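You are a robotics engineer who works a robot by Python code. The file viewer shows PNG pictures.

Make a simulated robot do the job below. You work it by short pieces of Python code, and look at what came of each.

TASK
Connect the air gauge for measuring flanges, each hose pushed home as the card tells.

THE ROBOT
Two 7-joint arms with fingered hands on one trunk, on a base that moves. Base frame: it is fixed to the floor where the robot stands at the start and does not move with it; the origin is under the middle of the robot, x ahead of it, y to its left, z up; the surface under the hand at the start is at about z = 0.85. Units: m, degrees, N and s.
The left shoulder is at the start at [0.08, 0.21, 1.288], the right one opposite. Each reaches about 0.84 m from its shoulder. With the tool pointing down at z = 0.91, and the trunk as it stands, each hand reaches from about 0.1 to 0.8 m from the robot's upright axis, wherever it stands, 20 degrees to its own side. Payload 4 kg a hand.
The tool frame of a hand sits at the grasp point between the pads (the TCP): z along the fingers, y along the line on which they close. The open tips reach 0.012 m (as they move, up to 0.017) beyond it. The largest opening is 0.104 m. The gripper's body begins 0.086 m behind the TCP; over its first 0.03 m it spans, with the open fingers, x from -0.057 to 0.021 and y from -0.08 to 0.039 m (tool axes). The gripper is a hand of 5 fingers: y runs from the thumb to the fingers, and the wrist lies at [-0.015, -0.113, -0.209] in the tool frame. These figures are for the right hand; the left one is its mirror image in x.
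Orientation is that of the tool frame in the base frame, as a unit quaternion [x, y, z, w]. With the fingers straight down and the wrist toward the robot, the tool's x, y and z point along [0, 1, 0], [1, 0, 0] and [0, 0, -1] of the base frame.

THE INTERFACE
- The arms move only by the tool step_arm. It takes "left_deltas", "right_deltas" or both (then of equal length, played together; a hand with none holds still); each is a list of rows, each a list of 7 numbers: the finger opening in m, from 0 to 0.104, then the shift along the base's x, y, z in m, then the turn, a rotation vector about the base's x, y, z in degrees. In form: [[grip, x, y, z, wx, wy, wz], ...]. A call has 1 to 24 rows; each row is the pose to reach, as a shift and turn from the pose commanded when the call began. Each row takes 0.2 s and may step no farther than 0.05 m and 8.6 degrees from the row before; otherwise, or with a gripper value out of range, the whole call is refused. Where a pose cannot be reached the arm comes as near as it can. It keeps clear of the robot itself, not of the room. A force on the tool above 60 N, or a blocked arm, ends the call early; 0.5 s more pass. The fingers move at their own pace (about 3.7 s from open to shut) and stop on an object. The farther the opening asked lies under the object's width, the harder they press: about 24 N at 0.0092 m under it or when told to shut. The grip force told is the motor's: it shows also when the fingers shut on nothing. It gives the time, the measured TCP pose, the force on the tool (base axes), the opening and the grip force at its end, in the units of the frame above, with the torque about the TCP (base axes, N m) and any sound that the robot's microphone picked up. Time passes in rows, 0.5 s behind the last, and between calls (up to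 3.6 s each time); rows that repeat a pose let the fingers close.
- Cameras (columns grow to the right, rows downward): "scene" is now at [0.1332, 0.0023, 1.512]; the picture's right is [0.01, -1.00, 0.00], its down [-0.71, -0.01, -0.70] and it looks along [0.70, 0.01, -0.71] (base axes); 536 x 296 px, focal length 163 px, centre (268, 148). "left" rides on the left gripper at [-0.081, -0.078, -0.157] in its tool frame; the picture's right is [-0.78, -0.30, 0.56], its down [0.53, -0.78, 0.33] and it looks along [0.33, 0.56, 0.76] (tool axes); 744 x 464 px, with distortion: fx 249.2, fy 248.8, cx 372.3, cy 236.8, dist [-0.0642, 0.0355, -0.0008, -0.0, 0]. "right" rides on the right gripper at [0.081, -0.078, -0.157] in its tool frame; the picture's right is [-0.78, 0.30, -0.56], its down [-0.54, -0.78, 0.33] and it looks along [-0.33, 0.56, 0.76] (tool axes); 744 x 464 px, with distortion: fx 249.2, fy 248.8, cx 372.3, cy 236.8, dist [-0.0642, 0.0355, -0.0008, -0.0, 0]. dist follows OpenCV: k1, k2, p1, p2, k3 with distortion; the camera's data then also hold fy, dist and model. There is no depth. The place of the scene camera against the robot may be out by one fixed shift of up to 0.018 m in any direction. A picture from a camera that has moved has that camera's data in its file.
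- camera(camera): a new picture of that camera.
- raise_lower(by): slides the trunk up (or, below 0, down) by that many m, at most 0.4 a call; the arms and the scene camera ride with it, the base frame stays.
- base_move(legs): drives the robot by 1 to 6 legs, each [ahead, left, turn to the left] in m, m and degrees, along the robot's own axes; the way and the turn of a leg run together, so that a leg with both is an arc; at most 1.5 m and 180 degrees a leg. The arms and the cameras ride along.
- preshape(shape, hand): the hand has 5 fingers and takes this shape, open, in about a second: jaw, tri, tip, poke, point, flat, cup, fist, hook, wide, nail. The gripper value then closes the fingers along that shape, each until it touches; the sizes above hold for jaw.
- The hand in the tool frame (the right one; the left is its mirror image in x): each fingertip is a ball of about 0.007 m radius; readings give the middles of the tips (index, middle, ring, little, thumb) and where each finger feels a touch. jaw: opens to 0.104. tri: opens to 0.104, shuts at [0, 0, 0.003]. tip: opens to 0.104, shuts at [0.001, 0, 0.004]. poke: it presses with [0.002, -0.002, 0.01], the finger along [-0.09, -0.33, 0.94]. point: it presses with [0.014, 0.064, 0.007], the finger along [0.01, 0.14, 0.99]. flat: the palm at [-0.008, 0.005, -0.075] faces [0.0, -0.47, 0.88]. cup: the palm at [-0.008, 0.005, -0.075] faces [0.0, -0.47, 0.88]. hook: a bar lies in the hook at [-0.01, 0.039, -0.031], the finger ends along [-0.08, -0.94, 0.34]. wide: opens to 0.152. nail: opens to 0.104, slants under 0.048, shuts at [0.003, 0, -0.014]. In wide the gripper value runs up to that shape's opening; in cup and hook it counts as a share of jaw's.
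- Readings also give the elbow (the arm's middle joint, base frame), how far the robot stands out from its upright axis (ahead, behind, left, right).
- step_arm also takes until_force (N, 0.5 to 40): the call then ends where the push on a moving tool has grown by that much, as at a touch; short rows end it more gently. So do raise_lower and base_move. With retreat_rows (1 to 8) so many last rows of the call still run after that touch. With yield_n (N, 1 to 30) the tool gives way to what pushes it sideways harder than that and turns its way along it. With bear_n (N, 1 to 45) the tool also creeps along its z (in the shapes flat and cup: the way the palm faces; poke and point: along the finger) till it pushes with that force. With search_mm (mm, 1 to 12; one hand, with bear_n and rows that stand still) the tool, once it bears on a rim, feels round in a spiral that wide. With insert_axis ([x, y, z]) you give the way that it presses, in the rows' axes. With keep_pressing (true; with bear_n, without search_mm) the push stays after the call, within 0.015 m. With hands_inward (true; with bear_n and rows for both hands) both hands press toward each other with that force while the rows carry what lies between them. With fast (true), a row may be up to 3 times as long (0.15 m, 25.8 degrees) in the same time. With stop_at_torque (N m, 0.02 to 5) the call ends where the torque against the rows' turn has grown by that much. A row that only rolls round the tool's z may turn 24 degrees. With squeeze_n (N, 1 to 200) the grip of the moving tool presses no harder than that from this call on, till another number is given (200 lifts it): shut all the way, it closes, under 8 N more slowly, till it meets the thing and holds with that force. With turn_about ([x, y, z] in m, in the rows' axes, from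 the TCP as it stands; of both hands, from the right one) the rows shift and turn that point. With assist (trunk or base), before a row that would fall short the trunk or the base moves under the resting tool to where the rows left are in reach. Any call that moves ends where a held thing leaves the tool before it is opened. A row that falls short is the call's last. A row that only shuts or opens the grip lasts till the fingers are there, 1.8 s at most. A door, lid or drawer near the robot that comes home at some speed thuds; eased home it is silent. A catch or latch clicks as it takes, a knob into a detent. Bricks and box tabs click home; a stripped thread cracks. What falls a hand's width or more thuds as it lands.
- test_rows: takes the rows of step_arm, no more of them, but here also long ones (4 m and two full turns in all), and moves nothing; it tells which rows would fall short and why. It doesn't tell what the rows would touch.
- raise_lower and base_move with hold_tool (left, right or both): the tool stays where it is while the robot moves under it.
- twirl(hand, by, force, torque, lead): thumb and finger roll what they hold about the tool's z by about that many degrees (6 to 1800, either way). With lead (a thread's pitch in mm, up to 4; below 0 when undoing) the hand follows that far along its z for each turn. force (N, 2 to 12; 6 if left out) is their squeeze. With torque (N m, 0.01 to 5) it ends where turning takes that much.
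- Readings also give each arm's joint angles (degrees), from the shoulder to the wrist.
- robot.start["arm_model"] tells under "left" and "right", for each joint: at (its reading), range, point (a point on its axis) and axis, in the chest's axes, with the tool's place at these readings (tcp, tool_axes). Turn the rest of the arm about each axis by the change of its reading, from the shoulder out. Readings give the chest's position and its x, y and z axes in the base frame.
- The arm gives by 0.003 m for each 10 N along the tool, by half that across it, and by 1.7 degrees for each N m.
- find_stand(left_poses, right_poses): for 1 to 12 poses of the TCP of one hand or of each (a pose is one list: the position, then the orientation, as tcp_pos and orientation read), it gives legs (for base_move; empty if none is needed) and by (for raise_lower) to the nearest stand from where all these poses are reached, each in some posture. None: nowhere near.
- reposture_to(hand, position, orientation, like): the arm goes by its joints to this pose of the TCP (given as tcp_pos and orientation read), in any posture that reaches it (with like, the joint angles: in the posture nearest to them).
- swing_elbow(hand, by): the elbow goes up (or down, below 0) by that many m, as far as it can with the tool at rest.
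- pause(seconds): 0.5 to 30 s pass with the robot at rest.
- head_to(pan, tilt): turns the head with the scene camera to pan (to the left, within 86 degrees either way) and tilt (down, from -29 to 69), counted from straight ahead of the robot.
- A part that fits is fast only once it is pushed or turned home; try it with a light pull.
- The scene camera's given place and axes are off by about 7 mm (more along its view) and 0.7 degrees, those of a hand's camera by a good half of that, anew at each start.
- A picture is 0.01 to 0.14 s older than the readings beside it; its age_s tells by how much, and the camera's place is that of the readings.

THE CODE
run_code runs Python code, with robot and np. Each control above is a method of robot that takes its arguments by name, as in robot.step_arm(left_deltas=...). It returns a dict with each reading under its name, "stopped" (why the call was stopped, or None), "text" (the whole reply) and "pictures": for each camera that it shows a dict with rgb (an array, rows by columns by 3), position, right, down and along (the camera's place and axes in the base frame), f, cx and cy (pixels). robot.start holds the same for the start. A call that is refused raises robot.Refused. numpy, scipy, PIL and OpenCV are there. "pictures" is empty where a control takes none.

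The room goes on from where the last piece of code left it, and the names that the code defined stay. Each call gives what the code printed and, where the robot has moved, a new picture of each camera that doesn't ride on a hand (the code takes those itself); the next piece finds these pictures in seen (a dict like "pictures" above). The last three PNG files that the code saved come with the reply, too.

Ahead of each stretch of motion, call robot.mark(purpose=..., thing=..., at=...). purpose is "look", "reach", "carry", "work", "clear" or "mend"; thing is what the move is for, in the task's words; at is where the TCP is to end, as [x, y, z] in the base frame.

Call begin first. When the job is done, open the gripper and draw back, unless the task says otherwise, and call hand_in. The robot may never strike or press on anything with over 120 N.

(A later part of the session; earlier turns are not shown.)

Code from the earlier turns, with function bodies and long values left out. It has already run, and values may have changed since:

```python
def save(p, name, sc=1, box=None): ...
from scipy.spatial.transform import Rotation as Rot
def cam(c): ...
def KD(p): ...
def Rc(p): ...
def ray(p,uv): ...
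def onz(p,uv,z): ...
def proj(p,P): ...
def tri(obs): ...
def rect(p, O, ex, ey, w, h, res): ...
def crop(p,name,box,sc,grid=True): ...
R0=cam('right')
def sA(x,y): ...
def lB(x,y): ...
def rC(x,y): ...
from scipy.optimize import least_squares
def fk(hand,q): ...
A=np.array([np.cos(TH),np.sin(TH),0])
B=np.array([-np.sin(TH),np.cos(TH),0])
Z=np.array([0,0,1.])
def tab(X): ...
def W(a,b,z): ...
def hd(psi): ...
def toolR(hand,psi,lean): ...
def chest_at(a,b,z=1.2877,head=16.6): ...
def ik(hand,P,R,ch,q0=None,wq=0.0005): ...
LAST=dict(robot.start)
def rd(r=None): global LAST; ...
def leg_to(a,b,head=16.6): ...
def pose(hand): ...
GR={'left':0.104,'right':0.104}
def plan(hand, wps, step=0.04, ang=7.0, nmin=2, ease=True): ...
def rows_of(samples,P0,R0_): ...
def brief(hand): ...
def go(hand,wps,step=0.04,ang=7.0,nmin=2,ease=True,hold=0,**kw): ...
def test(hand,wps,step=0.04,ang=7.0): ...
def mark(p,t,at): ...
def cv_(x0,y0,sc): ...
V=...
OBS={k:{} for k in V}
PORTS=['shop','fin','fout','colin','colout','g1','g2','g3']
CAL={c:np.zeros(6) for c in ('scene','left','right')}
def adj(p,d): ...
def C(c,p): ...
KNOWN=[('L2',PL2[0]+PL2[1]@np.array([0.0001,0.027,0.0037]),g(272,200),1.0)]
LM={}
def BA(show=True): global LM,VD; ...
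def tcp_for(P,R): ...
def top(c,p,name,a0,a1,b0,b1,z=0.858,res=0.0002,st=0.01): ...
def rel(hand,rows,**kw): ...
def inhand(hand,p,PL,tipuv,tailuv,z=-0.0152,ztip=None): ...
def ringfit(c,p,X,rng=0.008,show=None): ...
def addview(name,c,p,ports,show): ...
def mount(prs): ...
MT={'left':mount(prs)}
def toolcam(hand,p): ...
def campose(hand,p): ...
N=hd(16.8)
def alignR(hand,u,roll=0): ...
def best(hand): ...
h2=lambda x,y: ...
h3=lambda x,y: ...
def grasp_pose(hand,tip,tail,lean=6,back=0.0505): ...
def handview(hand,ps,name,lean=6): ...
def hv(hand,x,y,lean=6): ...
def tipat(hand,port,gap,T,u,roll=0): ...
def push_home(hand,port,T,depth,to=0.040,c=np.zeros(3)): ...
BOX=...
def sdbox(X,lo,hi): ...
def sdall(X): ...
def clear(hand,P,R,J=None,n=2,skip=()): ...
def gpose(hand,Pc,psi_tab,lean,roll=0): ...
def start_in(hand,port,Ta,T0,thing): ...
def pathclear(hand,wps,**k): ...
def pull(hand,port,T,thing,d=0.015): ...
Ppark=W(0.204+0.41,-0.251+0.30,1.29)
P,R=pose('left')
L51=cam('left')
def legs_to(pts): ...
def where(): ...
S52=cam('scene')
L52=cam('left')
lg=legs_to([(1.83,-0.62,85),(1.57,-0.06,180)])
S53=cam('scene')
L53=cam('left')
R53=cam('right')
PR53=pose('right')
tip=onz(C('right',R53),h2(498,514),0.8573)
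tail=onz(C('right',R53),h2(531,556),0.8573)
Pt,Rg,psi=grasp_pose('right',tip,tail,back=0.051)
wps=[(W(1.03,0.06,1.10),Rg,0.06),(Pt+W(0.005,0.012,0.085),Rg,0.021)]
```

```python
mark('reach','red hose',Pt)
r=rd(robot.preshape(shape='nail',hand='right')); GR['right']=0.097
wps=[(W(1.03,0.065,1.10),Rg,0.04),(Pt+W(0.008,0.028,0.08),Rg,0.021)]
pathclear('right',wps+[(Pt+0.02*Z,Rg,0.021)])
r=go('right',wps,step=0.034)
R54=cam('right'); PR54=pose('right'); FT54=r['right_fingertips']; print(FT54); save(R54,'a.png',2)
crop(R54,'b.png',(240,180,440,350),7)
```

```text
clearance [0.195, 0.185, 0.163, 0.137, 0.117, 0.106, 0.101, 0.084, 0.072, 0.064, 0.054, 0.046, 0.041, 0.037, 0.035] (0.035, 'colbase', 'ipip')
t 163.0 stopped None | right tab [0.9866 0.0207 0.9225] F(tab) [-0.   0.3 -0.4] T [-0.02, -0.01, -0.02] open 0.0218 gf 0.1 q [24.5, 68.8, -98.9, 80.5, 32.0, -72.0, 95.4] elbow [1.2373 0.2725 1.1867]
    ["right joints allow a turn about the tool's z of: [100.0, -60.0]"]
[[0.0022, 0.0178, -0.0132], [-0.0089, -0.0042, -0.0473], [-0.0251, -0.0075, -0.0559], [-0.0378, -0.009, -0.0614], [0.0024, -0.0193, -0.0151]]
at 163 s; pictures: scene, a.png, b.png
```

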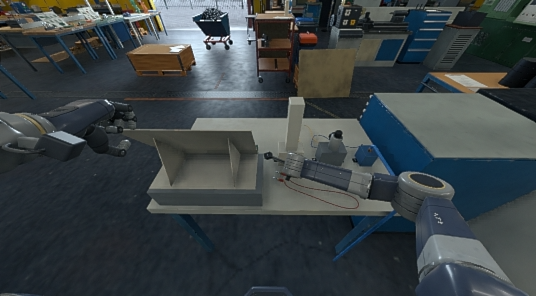

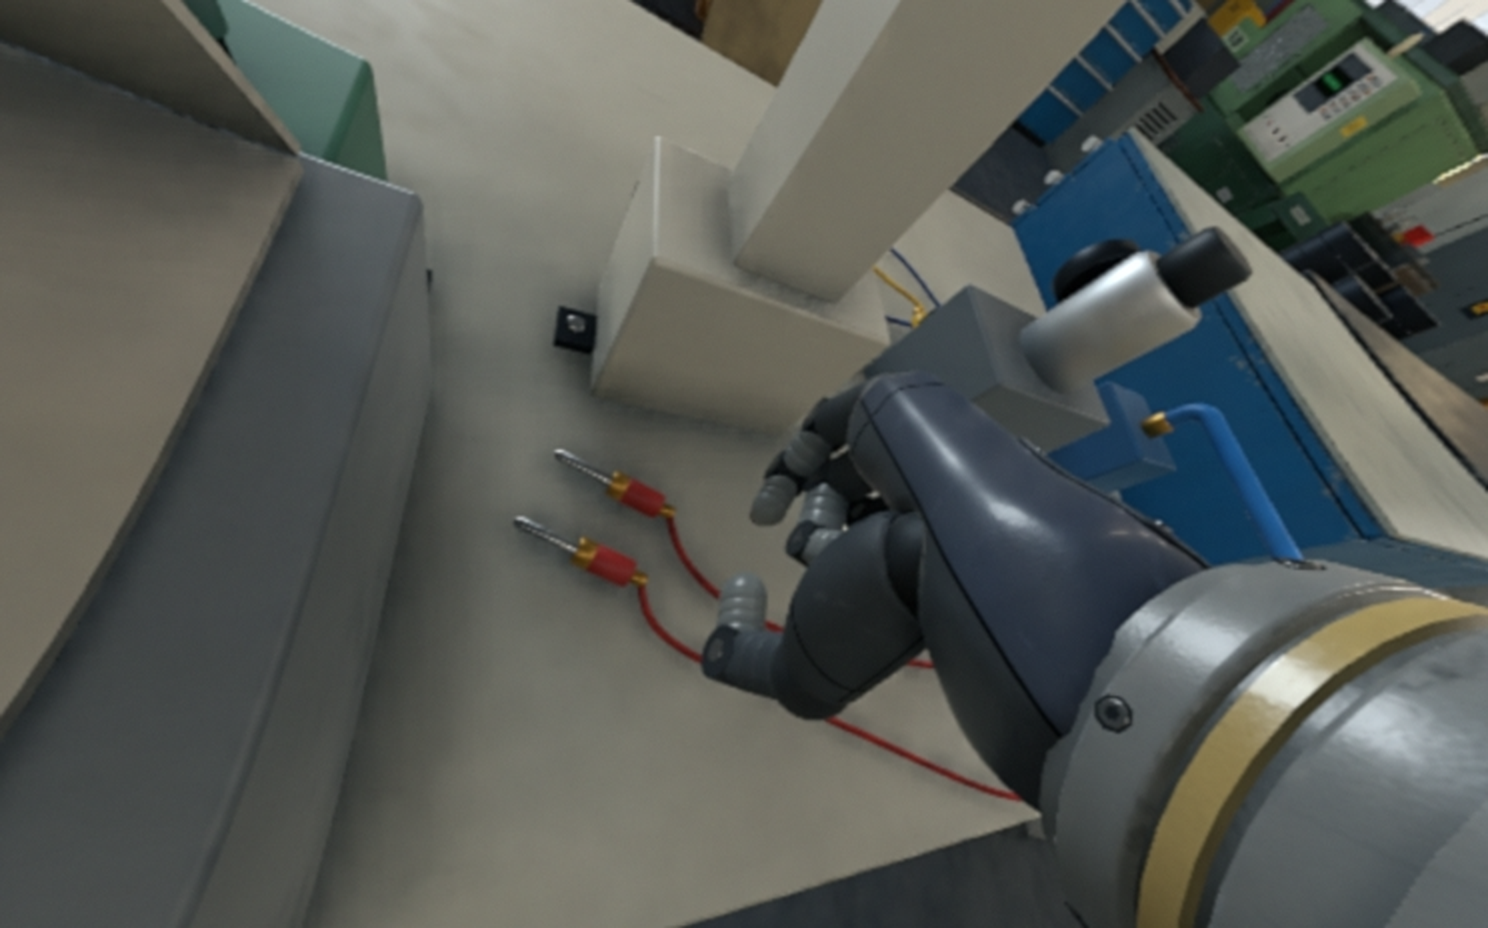

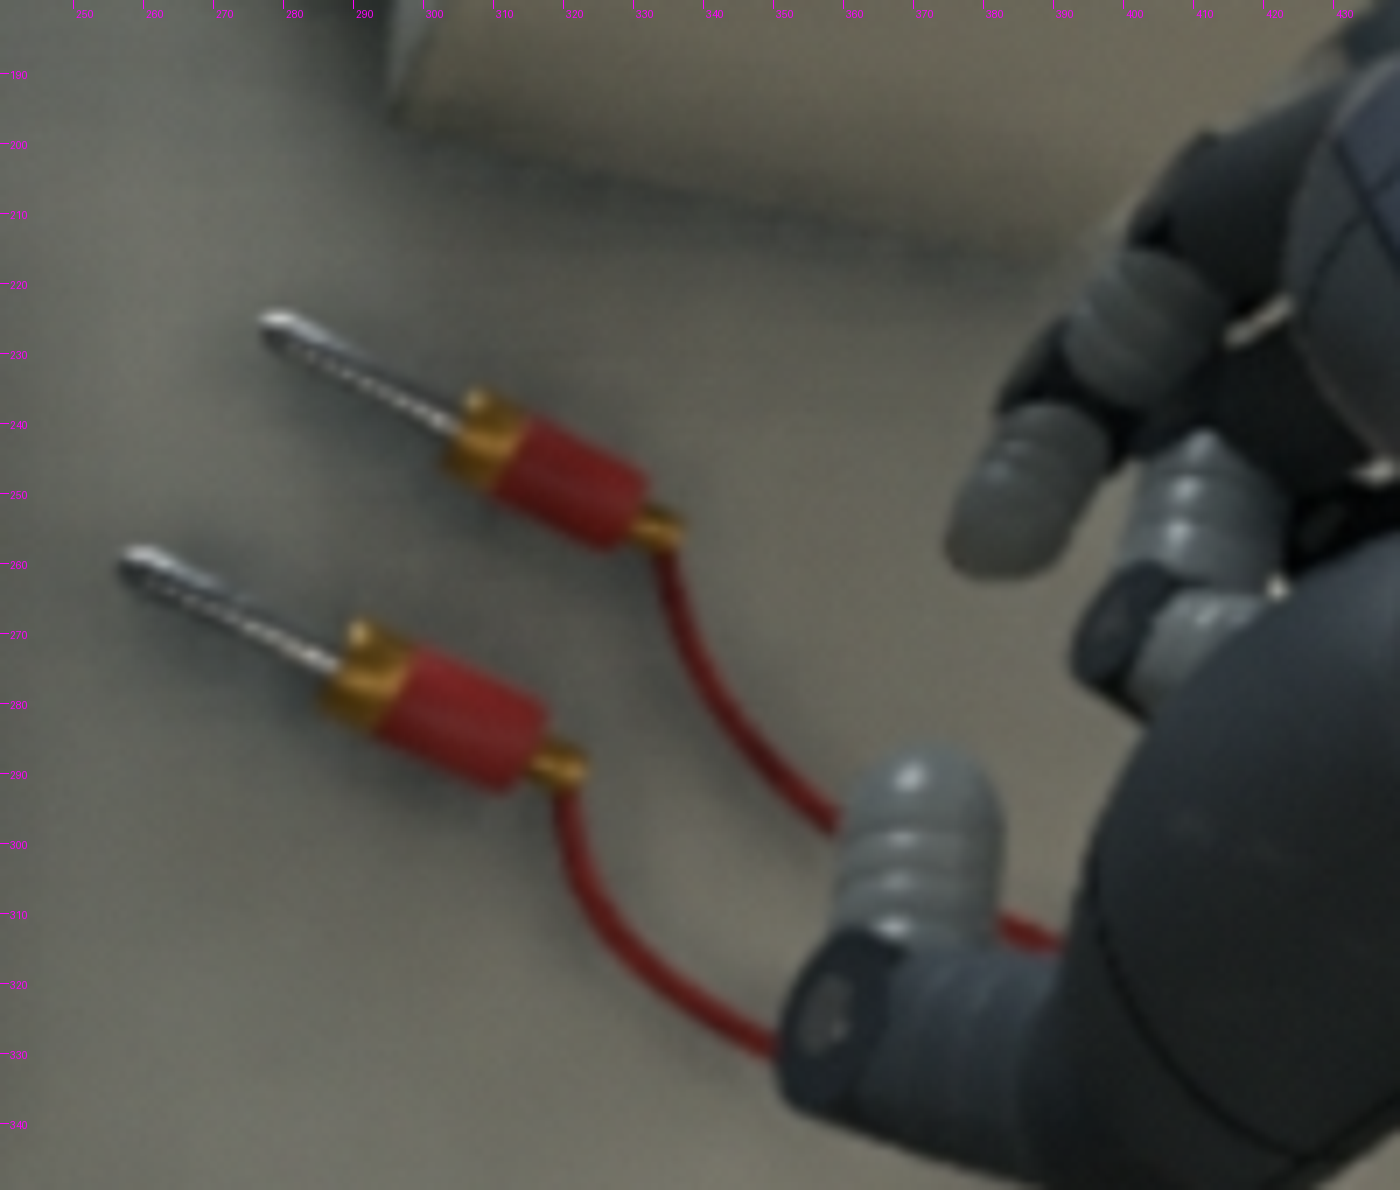

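```python
f=cv_(240,180,7)
V['R53']=('right',R53); OBS['R53']=dict(screwcol=h2(556,453),screwf=h2(681,528),red1=h2(522,545),red2=h2(546,524),tabFR=h2(349,39))
V['R54']=('right',R54); OBS['R54']=dict(screwcol=h2(576,323),red1=f(460,719),red2=f(570,482))
V['L53']=('left',L53); OBS['L53']=dict(screwcol=h2(1219,421),red1=h2(1398,478),red2=h2(1368,447))
for v in ('L2','L3','R1'): OBS[v].pop('red2',None)
for v in ('L2','L3'): OBS[v].pop('red1',None); OBS[v].pop('b1tip',None); OBS[v].pop('b2tip',None)
PR0=(np.array(robot.start['right_tcp_pos']),Rot.from_quat(robot.start['right_orientation']).as_matrix())
m=mount([(R0,PR0),(R53,PR53),(R54,PR54)])
Mx=np.diag([-1.,1,1]); MT['right']=(Mx@MT['left'][0],Mx@MT['left'][1]@Mx); print(MT['right'][0],np.degrees(Rot.from_matrix(m[1]@MT['right'][1].T).as_rotvec()))
Pc,Rcm=campose('right',R54)
KNOWN.append(('R54',Pc+Rcm@np.array([0.0026,0.0182,-0.0137]),f(1005,522),1.0))
o,d=ray(toolcam('left',L53),h2(337,641)); KNOWN.append(('R54',Pc+Rcm@(Mx@(o+0.072*d)),h2(1114,713),5.0)); print((o+0.072*d).round(3))
CAL0={k:v.copy() for k,v in CAL.items()}
BA(2); print({k:tab(LM[k]) for k in ('red1','red2','blue1','yel1','screwcol')})
CAL['left']=CAL0['left']
q=C('right',R54); tip=onz(q,f(120,558),0.8573); tail=onz(q,f(587,780),0.8573); print(tab(tip),tab(tail),np.linalg.norm(tip-tail),tab(onz(q,f(460,719),0.8573)))
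```

```text
mount [ 0.0813 -0.0777 -0.1567] [0.0005 0.0011 0.0006] [0.05 0.11 0.07]
[ 0.08089558 -0.07886251 -0.1564804 ] [ 0.08298351 -0.03229036 -0.02675086]
[-0.018 -0.054 -0.136]
scene [ -3.9  -1.2 -18.5] [ 0.6  -0.16  0.09] sd [2.  2.8 1.2]
left [ 0.3  2.3 -3.5] [-0.42 -0.04 -0.02] sd [0.6 0.7 0.8]
right [ 3.3  1.4 -2.6] [-0.02  0.04  0.11] sd [1.  0.9 1. ]
colin [0.8009 0.0692 0.8958] [0.6 0.7 1.1]
colout [0.8009 0.0018 0.896 ] [0.6 0.6 1.1]
fin [0.8006 0.2794 0.8959] [0.6 0.8 1.1]
fout [0.8006 0.2108 0.8959] [0.6 0.7 1.1]
g1 [ 0.8019 -0.1637  0.8958] [0.7 0.6 1.1]
g2 [ 0.8024 -0.304   0.8958] [0.8 0.5 1.1]
g3 [ 0.8026 -0.4438  0.896 ] [0.9 0.6 1.1]
shop [0.7998 0.4357 0.8958] [0.6 1.  1.1]
S0 [ 0.1  0.1 -0.2] [-0.03  0.08 -0.05] {'colFL': [-0.4, 0.8], 'colFR': [-0.7, 0.4]}
S1 [-0.1 -0.1  0.2] [ 0.04 -0.08  0.05] {}
L0 [-0.1  0.   0.1] [-0.03 -0.06  0.02] {'colFL': [-0.2, -1.0]}
L1 [0.3 0.  0.1] [-0.03  0.06 -0.06] {'cardBL': [0.6, -0.7], 'colFL': [-2.3, -0.1]}
L2 [-0.2  0.2 -0.3] [-0.05  0.    0.03] {'screwcol': [-1.0, 0.5], 'known': [-0.2, -0.7]}
R0 [ 0.2  0.2 -0.5] [-0.05 -0.07  0.03] {'fout': [-0.1, -2.1]}
R1 [-0.   0.2  0.4] [-0.02  0.05  0.04] {'colin': [-0.2, -0.8]}
L3 [ 0.1 -0.2  0.2] [0.03 0.02 0.03] {'known': [1.5, 1.0]}
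L17 [ 0.1  0.  -0.2] [ 0.04 -0.    0.02] {}
L18 [-0.2 -0.1  0. ] [ 0.01 -0.03 -0.02] {}
L19 [0.1 0.3 0. ] [-0.02  0.01  0.01] {}
R53 [ 0.4 -0.1 -0. ] [ 0.11  0.11 -0.04] {'red2': [0.4, 1.0]}
R54 [-0.6 -0.3  0.1] [-0.02 -0.08 -0.03] {'known': [6.6, -26.9]}
L53 [-0.  -0.1 -0. ] [ 0.02 -0.   -0.03] {}
{'red1': array([ 0.9739, -0.0113,  0.8598]), 'red2': array([0.9386, 0.002 , 0.8617]), 'blue1': array([ 0.5545, -0.335 ,  0.8602]), 'yel1': array([ 0.6943, -0.3505,  0.8597]), 'screwcol': array([ 0.8404, -0.0386,  0.861 ])}
[ 0.9555 -0.055   0.8573] [0.9809 0.0081 0.8573] 0.06791952335608462 [ 0.9735 -0.0099  0.8573]
at 163 s; pictures: none, as the robot has not moved
```

```python
KNOWN.pop()
def BA2():
    global LM,VD
    names=sorted({n for o in OBS.values() for n in o if sum(n in oo for oo in OBS.values())>=2}); vs=list(V); cs=list(CAL)
    X0=np.array([LM[n] if n in LM else tri([(V[v][1],OBS[v][n]) for v in vs if n in OBS[v]])[0] for n in names])
    def un(x): return x[:18].reshape(3,6),x[18:18+6*len(vs)].reshape(-1,6),x[18+6*len(vs):].reshape(-1,3)
    def res(x,det=False):
        c,vd,X=un(x); out=[];D={}
        for i,v in enumerate(vs):
            p=adj(V[v][1],c[cs.index(V[v][0])]+vd[i]); ns=[n for n in OBS[v] if n in names]
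            if ns:
                e=proj(p,X[[names.index(n) for n in ns]])-np.array([OBS[v][n] for n in ns]); out.append(e.ravel()/0.4); D[v]=dict(zip(ns,e.round(1).tolist()))
            for kv,P,uv,s in KNOWN:
                if kv==v: e=proj(adj(V[v][1],c[cs.index(V[v][0])]) if v[0]=='R' else p,P)[0]-uv; out.append(e/s); D.setdefault(v,{})['known']=e.round(1).tolist()
            out.append(vd[i]/np.array([.0006]*3+[.0015]*3))
        out.append((c/np.array([[.01]*3+[.012]*3,[.004]*3+[.007]*3,[.004]*3+[.007]*3])).ravel())
        Pp=X[[names.index(n) for n in PORTS]]; out.append((Pp[:,2]-Pp[:,2].mean())/0.0003); out.append([(Pp[:,2].mean()-0.895)/0.0004])
        a_=Pp@A;b_=Pp@B; out.append((a_-np.polyval(np.polyfit(b_,a_,1),b_))/0.0005)
        out.append([(X[names.index(n),2]-0.8575)/0.0005 for n in ('red1','red2','blue1','blue2','yel1','yel2')])
        return D if det else np.concatenate(out)
    s=least_squares(res,np.r_[np.concatenate([CAL[c] for c in cs]),np.zeros(6*len(vs)),X0.ravel()],loss='soft_l1',f_scale=2,x_scale=0.001)
    c,vd,X=un(s.x); CAL['right']=c[2]; LM=dict(zip(names,X)); VD=dict(zip(vs,vd))
    for i,k in enumerate(cs): print(k,(c[i][:3]*1000).round(1),np.degrees(c[i][3:]).round(2))
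    print({k:tab(LM[k]).tolist() for k in ('shop','fin','fout','colin','colout','g3','red1','red2')})
    for v,d in res(s.x,True).items():
        if v[0]=='R': print(v,(VD[v][:3]*1000).round(1),np.degrees(VD[v][3:]).round(2),{k:e for k,e in d.items() if np.hypot(*e)>0.8 or k=='known'})
BA2()
q=C('right',R54); tip=onz(q,f(120,558),0.8573); tail=onz(q,f(587,780),0.8573); print(tab(tip),tab(tail),np.linalg.norm(tip-tail))
Pt,Rg,psi=grasp_pose('right',tip,tail,back=0.051); y=Rg[:,1]
r=go('right',[(Pt-0.003*y+0.035*Z+0.003*B,Rg,0.021),(Pt-0.003*y+0.019*Z,Rg,0.021)],step=0.018)
Pb,Rb,R55=best('right'); t55=top('right',R55,'a.png',0.90,1.02,-0.08,0.04,z=0.8573,res=0.00012)
print([tab(Pb+Rb@np.array(r['right_fingertips'][i])) for i in (0,4)])
```

```text
scene [ -4.1   0.2 -18. ] [ 0.64 -0.13  0.09]
left [ 0.9  3.  -2.5] [-0.41 -0.04 -0.02]
right [ 2.   2.3 -2. ] [0.04 0.1  0.12]
{'shop': [0.7996, 0.4355, 0.8945], 'fin': [0.8005, 0.2793, 0.8946], 'fout': [0.8005, 0.2107, 0.8946], 'colin': [0.8009, 0.0691, 0.8946], 'colout': [0.801, 0.0017, 0.8947], 'g3': [0.8028, -0.444, 0.8947], 'red1': [0.9744, -0.0113, 0.8576], 'red2': [0.938, 0.0027, 0.8576]}
R0 [ 0.3  0.2 -0.7] [-0.07 -0.06  0.03] {'yel2': [0.4, 0.8], 'fout': [-0.1, -2.1]}
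R1 [0.1 0.3 0.4] [-0.02  0.05  0.03] {'colin': [-0.3, -0.9]}
R53 [ 0.6  0.  -0.1] [ 0.08  0.08 -0.05] {'red2': [0.5, 1.1]}
R54 [-0.5  0.2  0.2] [-0.03 -0.03 -0.01] {'known': [-0.9, -1.9]}
[ 0.9563 -0.0555  0.8573] [0.9814 0.0071 0.8573] 0.06752225023427244
t 164.7 stopped None | right tab [ 0.9757 -0.0066  0.8619] F(tab) [ 1.  -0.5  0.5] T [-0.02, -0.04, 0.0] open 0.0218 gf 0.0 q [17.4, 63.1, -100.5, 68.6, 27.7, -64.2, 97.2] elbow [1.2359 0.2369 1.1549]
    ["right joints allow a turn about the tool's z of: [80.0, -50.0]"]
[array([ 0.9586, -0.0002,  0.875 ]), array([ 0.993 , -0.0141,  0.8769])]
at 165 s; pictures: scene, a.png
```

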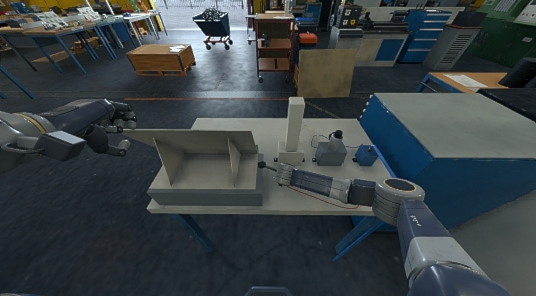

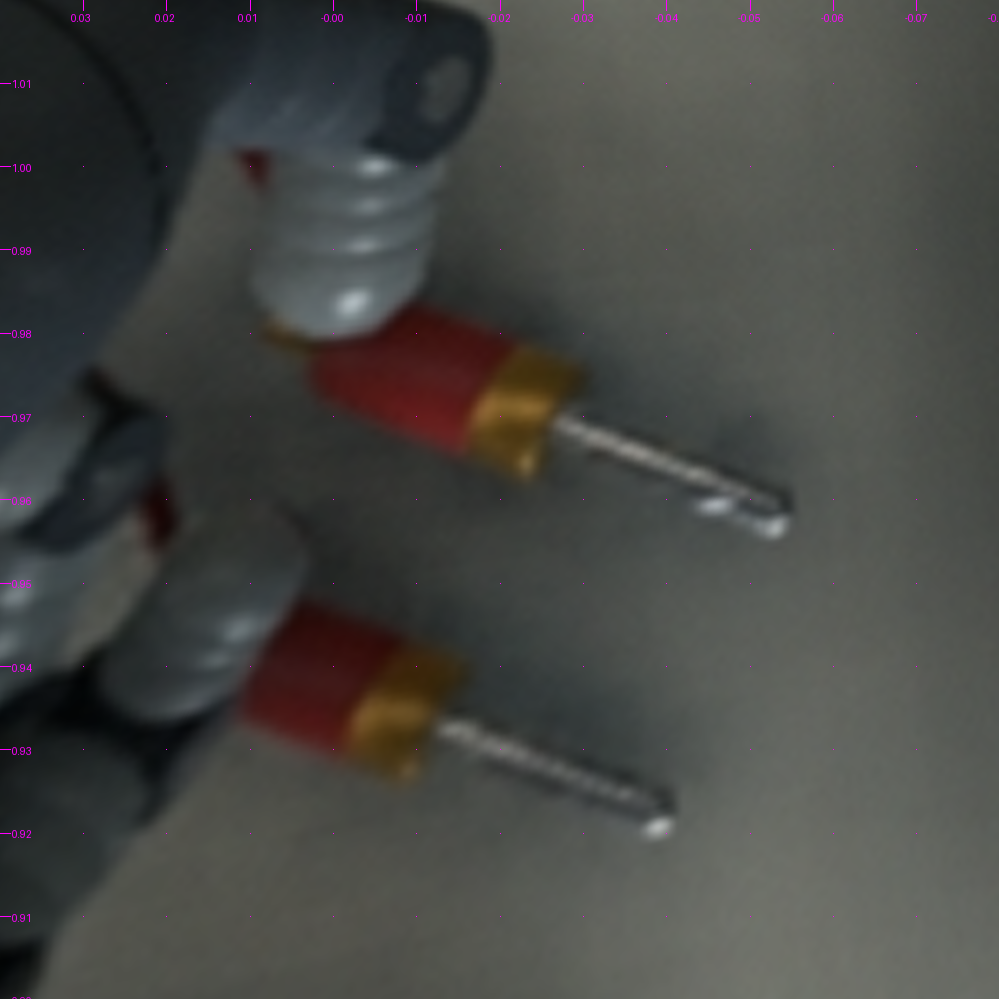

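```python
Pt,Rg,psi=grasp_pose('right',t55(793,520),t55(265,328),back=0.051); y=Rg[:,1]; print(psi-16.6,(Pb-Pt)@Rg)
P0,R0_=Pb,Rb
sm=[(Pt-y*s+Z*h,Rg,0.021) for s,h in [(0.002,0.016),(0.003,0.0125),(0.005,0.0098),(0.008,0.0088),(0.011,0.0076),(0.014,0.006),(0.017,0.004),(0.020,0.002),(0.0215,0.001)]]
r=rd(robot.step_arm(right_deltas=rows_of(sm,P0,R0_),until_force=7)); brief('right')
Pb,Rb,R56=best('right'); t56=top('right',R56,'a.png',0.91,1.04,-0.09,0.04,z=0.8573,res=0.00013)
print([tab(Pb+Rb@np.array(r['right_fingertips'][i])) for i in (0,4)]); handview('right',[R56],'b.png')
```

```text
-109.9831065219 [ 0.00222849 -0.00097587 -0.01833144]
t 167.0 stopped None | right tab [ 0.9946 -0.0145  0.8446] F(tab) [-0.7 -0.4  0. ] T [0.01, -0.02, 0.0] open 0.0218 gf 0.1 q [17.7, 61.1, -103.0, 70.4, 24.6, -63.6, 99.8] elbow [1.2402 0.2396 1.149 ]
    ["right joints allow a turn about the tool's z of: [80.0, -70.0]"]
[array([ 0.9763, -0.0086,  0.8584]), array([ 1.0111, -0.0214,  0.8601])]
at 167 s; pictures: scene, a.png, b.png
```

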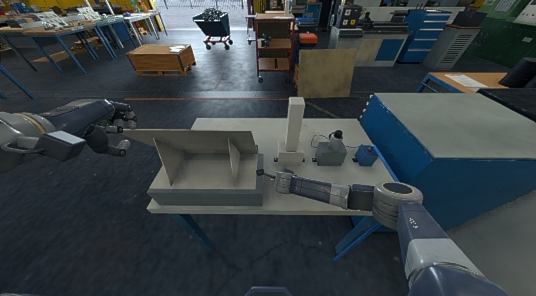

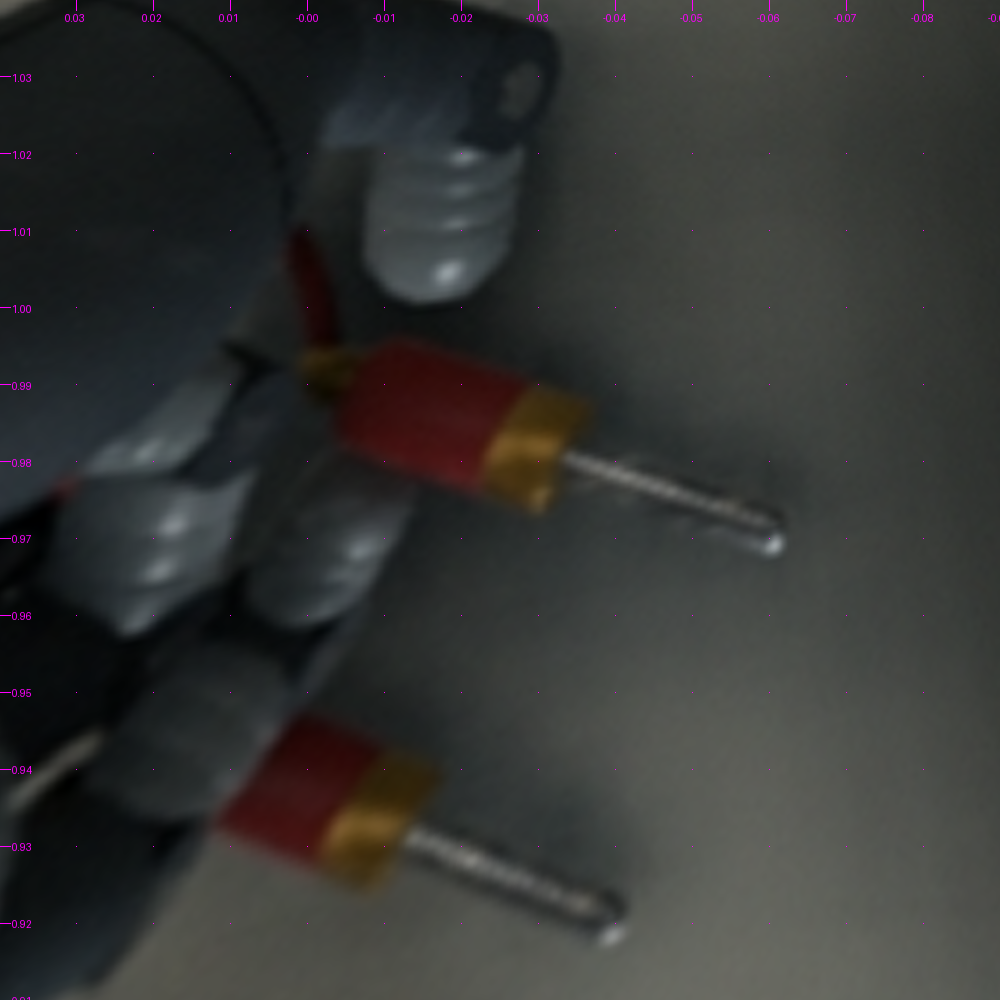

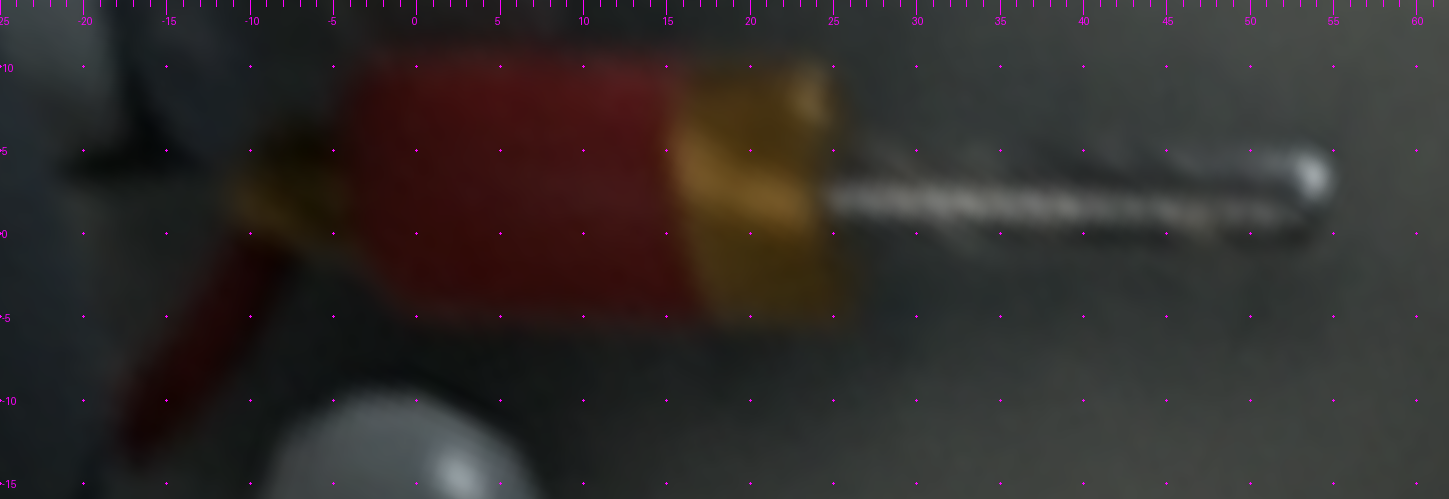

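```python
import inspect
p=cam('right'); save(p,'a.png',1)
p2=cam('scene'); save(p2,'b.png',2)
print(LAST['text'])
```

```text
time: 167.0
left_tcp_pos: [1.2167, -0.0283, 1.2903]
left_orientation: [0.783, -0.583, -0.13, 0.172]
left_force: [0.7, 0.1, 0.4]
left_torque: [0.02, -0.01, -0.01]
left_opening: 0.0258
left_gripper_force: 0.1
left_shape: nail
left_fingertips: [[-0.0016, 0.0202, -0.0141], [0.0095, -0.0039, -0.0475], [0.0244, -0.0075, -0.0549], [0.036, -0.0082, -0.0617], [-0.0024, -0.0212, -0.0155]]
left_joint angles: [93.9, 89.5, -44.9, 128.5, 81.9, -74.9, 36.9]
left_elbow: [1.6256, -0.119, 1.2729]
right_tcp_pos: [0.9573, 0.2703, 0.8446]
right_orientation: [-0.683, 0.729, -0.035, -0.041]
right_force: [-0.5, -0.6, 0.0]
right_torque: [0.01, -0.02, 0.0]
right_opening: 0.0218
right_gripper_force: 0.1
right_shape: nail
right_fingertips: [[0.0022, 0.0178, -0.0132], [-0.0089, -0.0042, -0.0473], [-0.0251, -0.0075, -0.0559], [-0.0378, -0.009, -0.0614], [0.0024, -0.0193, -0.0151]]
right_joint angles: [17.7, 61.1, -103.0, 70.4, 24.6, -63.6, 99.8]
right_elbow: [1.1201, 0.5839, 1.149]
right joints allow a turn about the tool's z of: [80.0, -70.0]
trunk travel left (down, up): [-0.665, 0.175]
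robot x, y, heading: [1.518, 0.3798, -163.0]
stands out: [0.632, 0.27, 0.575, 0.375]
chest position: [1.5204, 0.3779, 1.2905]
chest axes: [[-0.9579, -0.2872, -0.0022], [0.2872, -0.9579, -0.0009], [-0.0018, -0.0015, 1.0]]
head pan, tilt: [0.8, 45.4]
at 167 s; pictures: a.png, b.png
```

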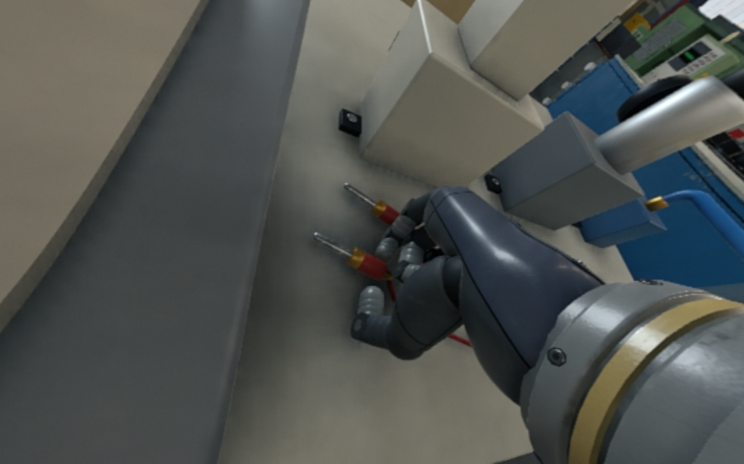

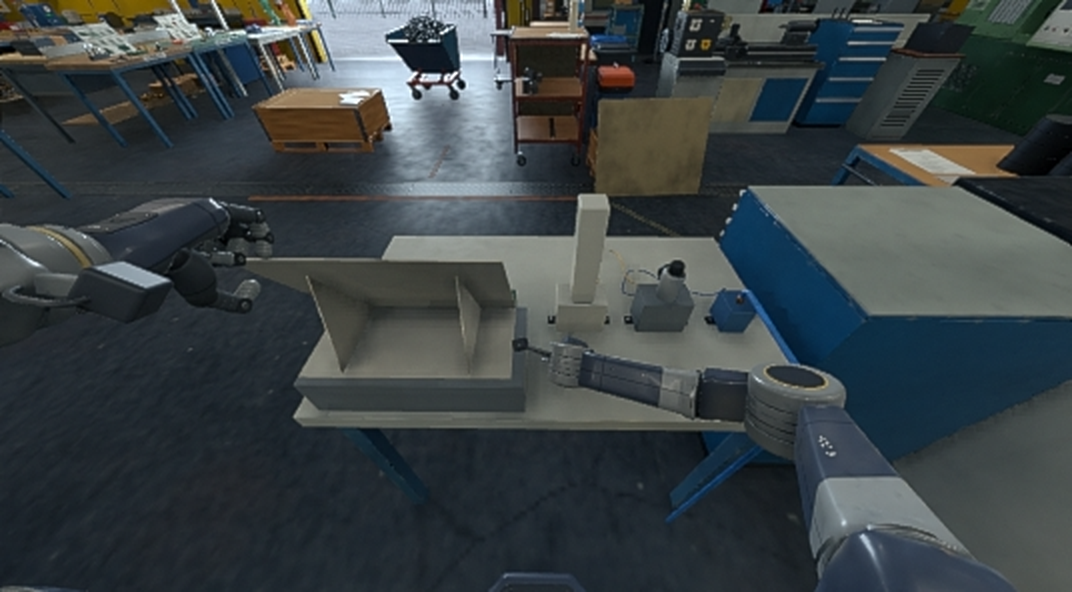

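```python
P,R=pose('right')
mark('reach','red hose plug',P-0.002*Z)
r=rel('right',[(0.021,-0.002*Z)]*3+[(0.0,-0.002*Z)]*2,bear_n=3,squeeze_n=8)
P,R=pose('right'); ft=np.array(r['right_fingertips']); print([tab(P+R@ft[i]) for i in (0,4)], ft[[0,4]])
R57=cam('right'); handview('right',[R56,R57],'a.png'); crop(R57,'b.png',(280,160,480,380),4)
```

```text
t 169.3 stopped None | right tab [ 0.9947 -0.0146  0.8423] F(tab) [-1.1  0.5  1.4] T [-0.02, 0.03, 0.01] open 0.0094 gf 8.0 q [17.6, 60.7, -103.1, 69.9, 24.1, -63.2, 99.9] elbow [1.2421 0.2367 1.1455]
    ['left_mean force: [0.15, 0.12, -0.02]', 'right_mean force: [-0.5, -0.04, 2.59]', 'right_touch: [[0.0025, 0.0074, -0.0125], -, -, -, [0.0029, -0.0081, -0.0153]]', "right joints allow a turn about the tool's z of: [80.0, -70.0]"]
[array([ 0.9835, -0.0127,  0.8555]), array([ 1.0063, -0.021 ,  0.8584])] [[ 0.0035  0.0113 -0.0128]
 [ 0.0037 -0.013  -0.0159]]
at 169 s; pictures: scene, a.png, b.png
```

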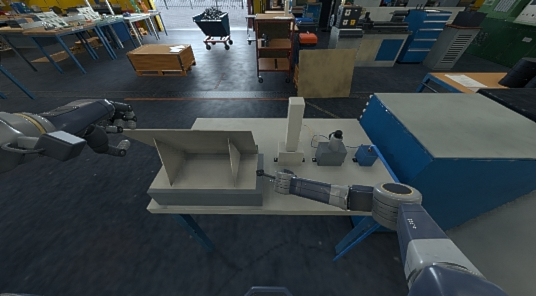

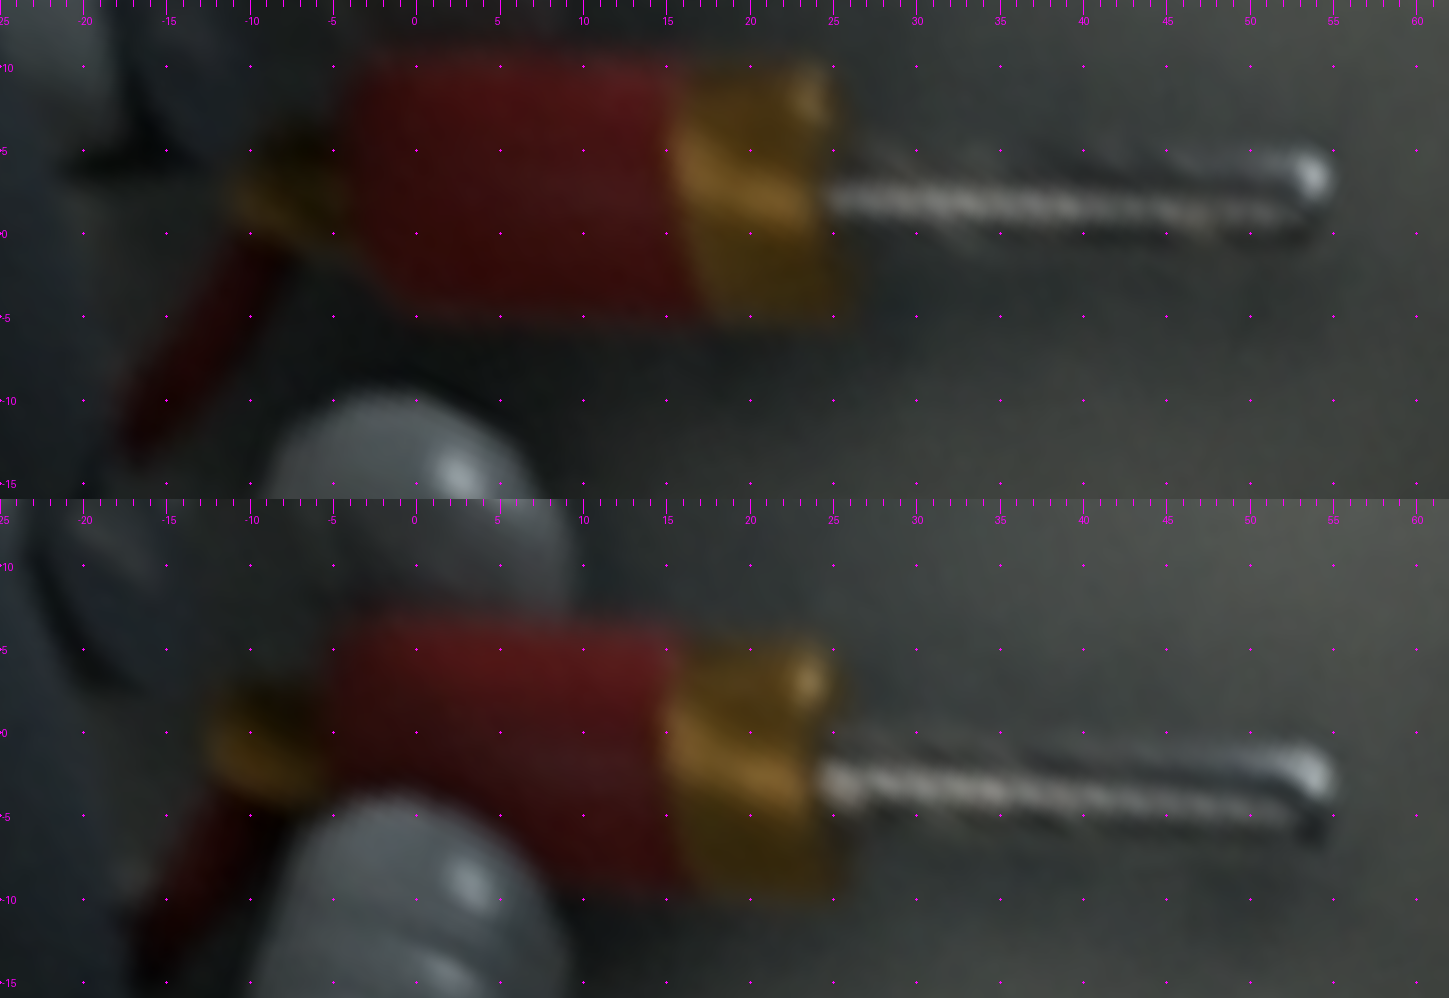

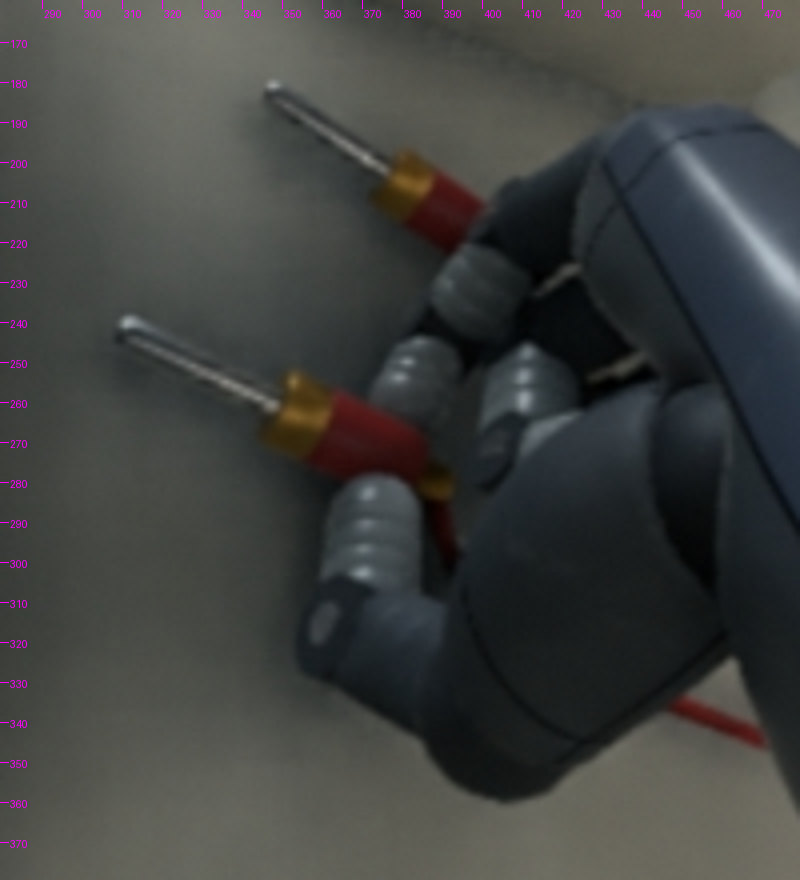

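```python
P,R=pose('right')
mark('carry','red hose',W(0.99,0.02,1.70))
r=rel('right',[(0.0,Z*h) for h in (0.003,0.009,0.017,0.025)])
R58=cam('right'); handview('right',[R57,R58],'a.png'); crop(R58,'b.png',(280,160,480,380),4)
P,R=pose('right')
wps=[(W(1.0,0.01,0.93),toolR('right',-110+16.6,6),0.0),
     (W(1.01,0.05,1.05),toolR('right',-112+16.6,18),0.0),
     (W(1.02,0.06,1.25),toolR('right',-120+16.6,50),0.0),
     (W(0.99,0.03,1.50),toolR('right',-128+16.6,80),0.0),
     (W(0.97,0.01,1.70),toolR('right',-130+16.6,90),0.0)]
pathclear('right',wps); test('right',wps)
ch=(np.array(LAST['chest position']),np.array(LAST['chest axes']).T); q=np.array(LAST['right_joint angles'])
for Pw,Rw,g in wps:
    q,e,ea,J=ik('right',Pw,Rw,ch,q); print(q.round(0),round(e,4),round(ea,1),tab(J[3]),clear('right',Pw,Rw,J))
```

```text
t 170.5 stopped None | right tab [ 0.9959 -0.0144  0.8662] F(tab) [ 0.4  0.3 -0.5] T [0.02, -0.02, -0.03] open 0.0087 gf 8.0 q [18.9, 62.5, -101.4, 73.7, 25.6, -66.4, 98.3] elbow [1.2403 0.2441 1.1543]
    ['right_touch: [[0.0028, 0.0057, -0.0142], -, -, -, [0.0029, -0.0076, -0.0147]]', "right joints allow a turn about the tool's z of: [90.0, -60.0]"]
clearance [0.054, 0.051, 0.052, 0.067, 0.077, 0.082, 0.089, 0.097, 0.105, 0.121, 0.14, 0.161, 0.181, 0.197, 0.216, 0.24, 0.267, 0.299, 0.332, 0.366, 0.402, 0.43, 0.445] (0.051, 'card', 'cam')
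23 every row is in reach
right fingertips at the last pose, as now bent (base frame): [[0.921, 0.303, 1.703], [0.951, 0.339, 1.69], [0.956, 0.344, 1.674], [0.958, 0.348, 1.662], [0.944, 0.296, 1.702]]
[ 25.  69. -99.  83.  32. -72.  94.] 0.0 0.0 [1.2427 0.2757 1.1843] [(0.048, 'card', 'cam'), (0.059, 'colbase', 'ipip')]
[ 42.  75. -88. 101.  41. -74.  90.] 0.0 0.0 [1.2839 0.3454 1.2142] [(0.08, 'column', 'ipip'), (0.099, 'card', 'cam')]
[ 52.  78. -61. 113.  53. -74. 100.] 0.0 0.0 [1.3231 0.3795 1.2196] [(0.135, 'column', 'idip'), (0.179, 'card', 'tip_')]
[ 38.  97. -42.  98.  49. -73. 122.] 0.0 0.0 [1.2612 0.3344 1.3129] [(0.27, 'column', 'tuck'), (0.276, 'pipe', 'elbow')]
[ 24. 122. -38.  62.  52. -69. 116.] 0.0 0.0 [1.2525 0.2552 1.4365] [(0.407, 'card', 'upper'), (0.408, 'pipe', 'upper')]
at 171 s; pictures: scene, a.png, b.png
```

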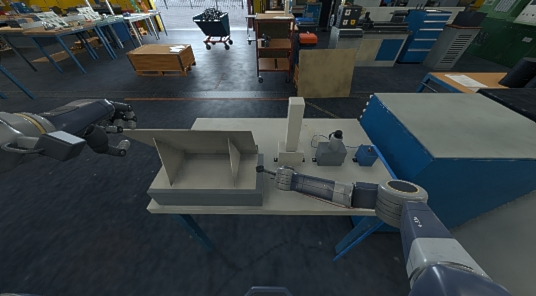

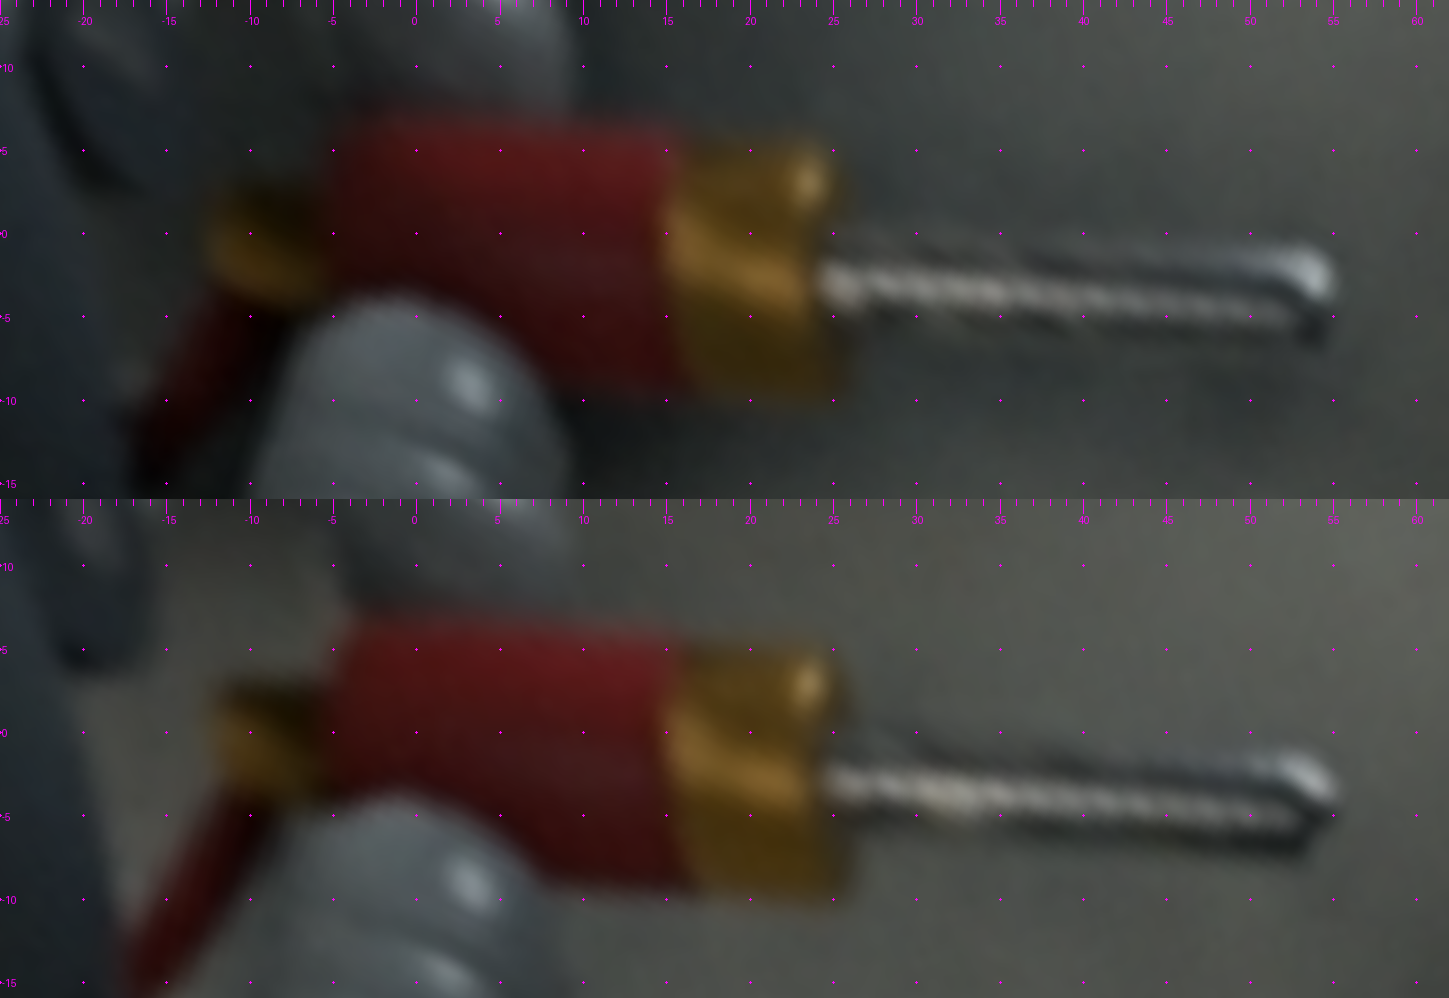

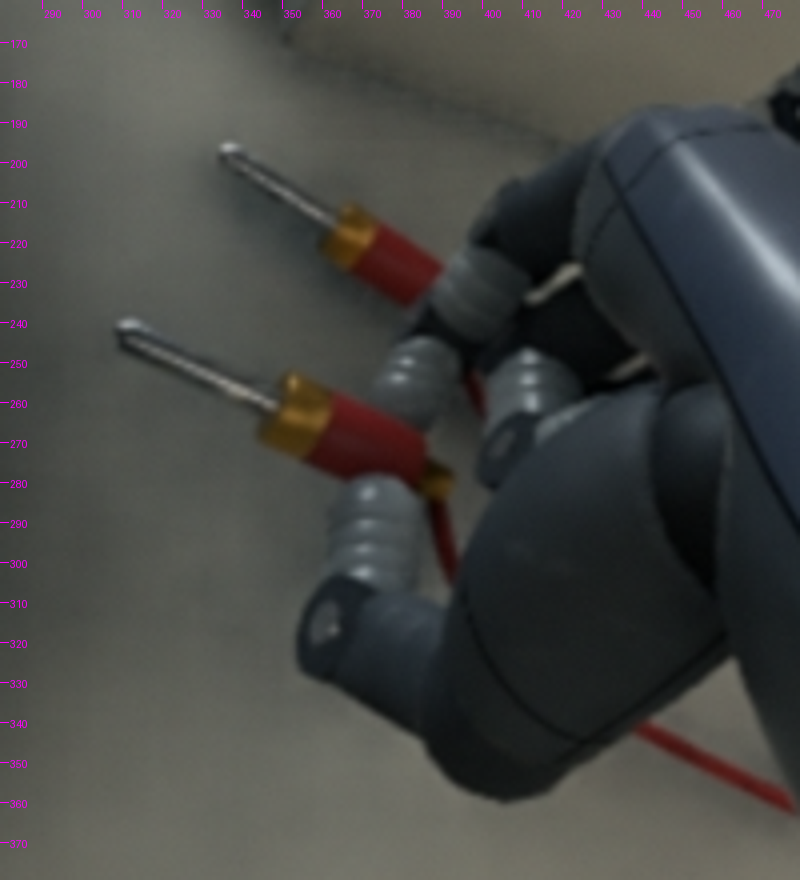

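```python
wps=[(W(1.0,0.005,0.93),toolR('right',-110+16.6,6),0.0),
     (W(1.005,0.035,1.05),toolR('right',-112+16.6,18),0.0),
     (W(1.005,0.045,1.25),toolR('right',-120+16.6,50),0.0),
     (W(0.98,0.03,1.51),toolR('right',-130+16.6,86),0.0)]
mark('carry','red hose',wps[-1][0])
r=go('right',wps)
R59=cam('right'); S59=cam('scene'); L59=cam('left')
handview('right',[R58,R59],'a.png'); save(S59,'b.png',2.5); save(L59,'c.png',1.5)
```

```text
t 174.6 stopped None | right tab [0.9777 0.0293 1.5087] F(tab) [-0.1 -0.6  0.2] T [0.01, 0.03, 0.01] open 0.0086 gf 7.9 q [36.8, 95.1, -43.3, 98.9, 42.0, -70.2, 127.5] elbow [1.2532 0.3277 1.3018]
    ['right_touch: [[0.0024, 0.0054, -0.0143], -, -, -, [0.0029, -0.0081, -0.0154]]', "right joints allow a turn about the tool's z of: [90.0, -170.0]"]
at 175 s; pictures: scene, a.png, b.png, c.png
```

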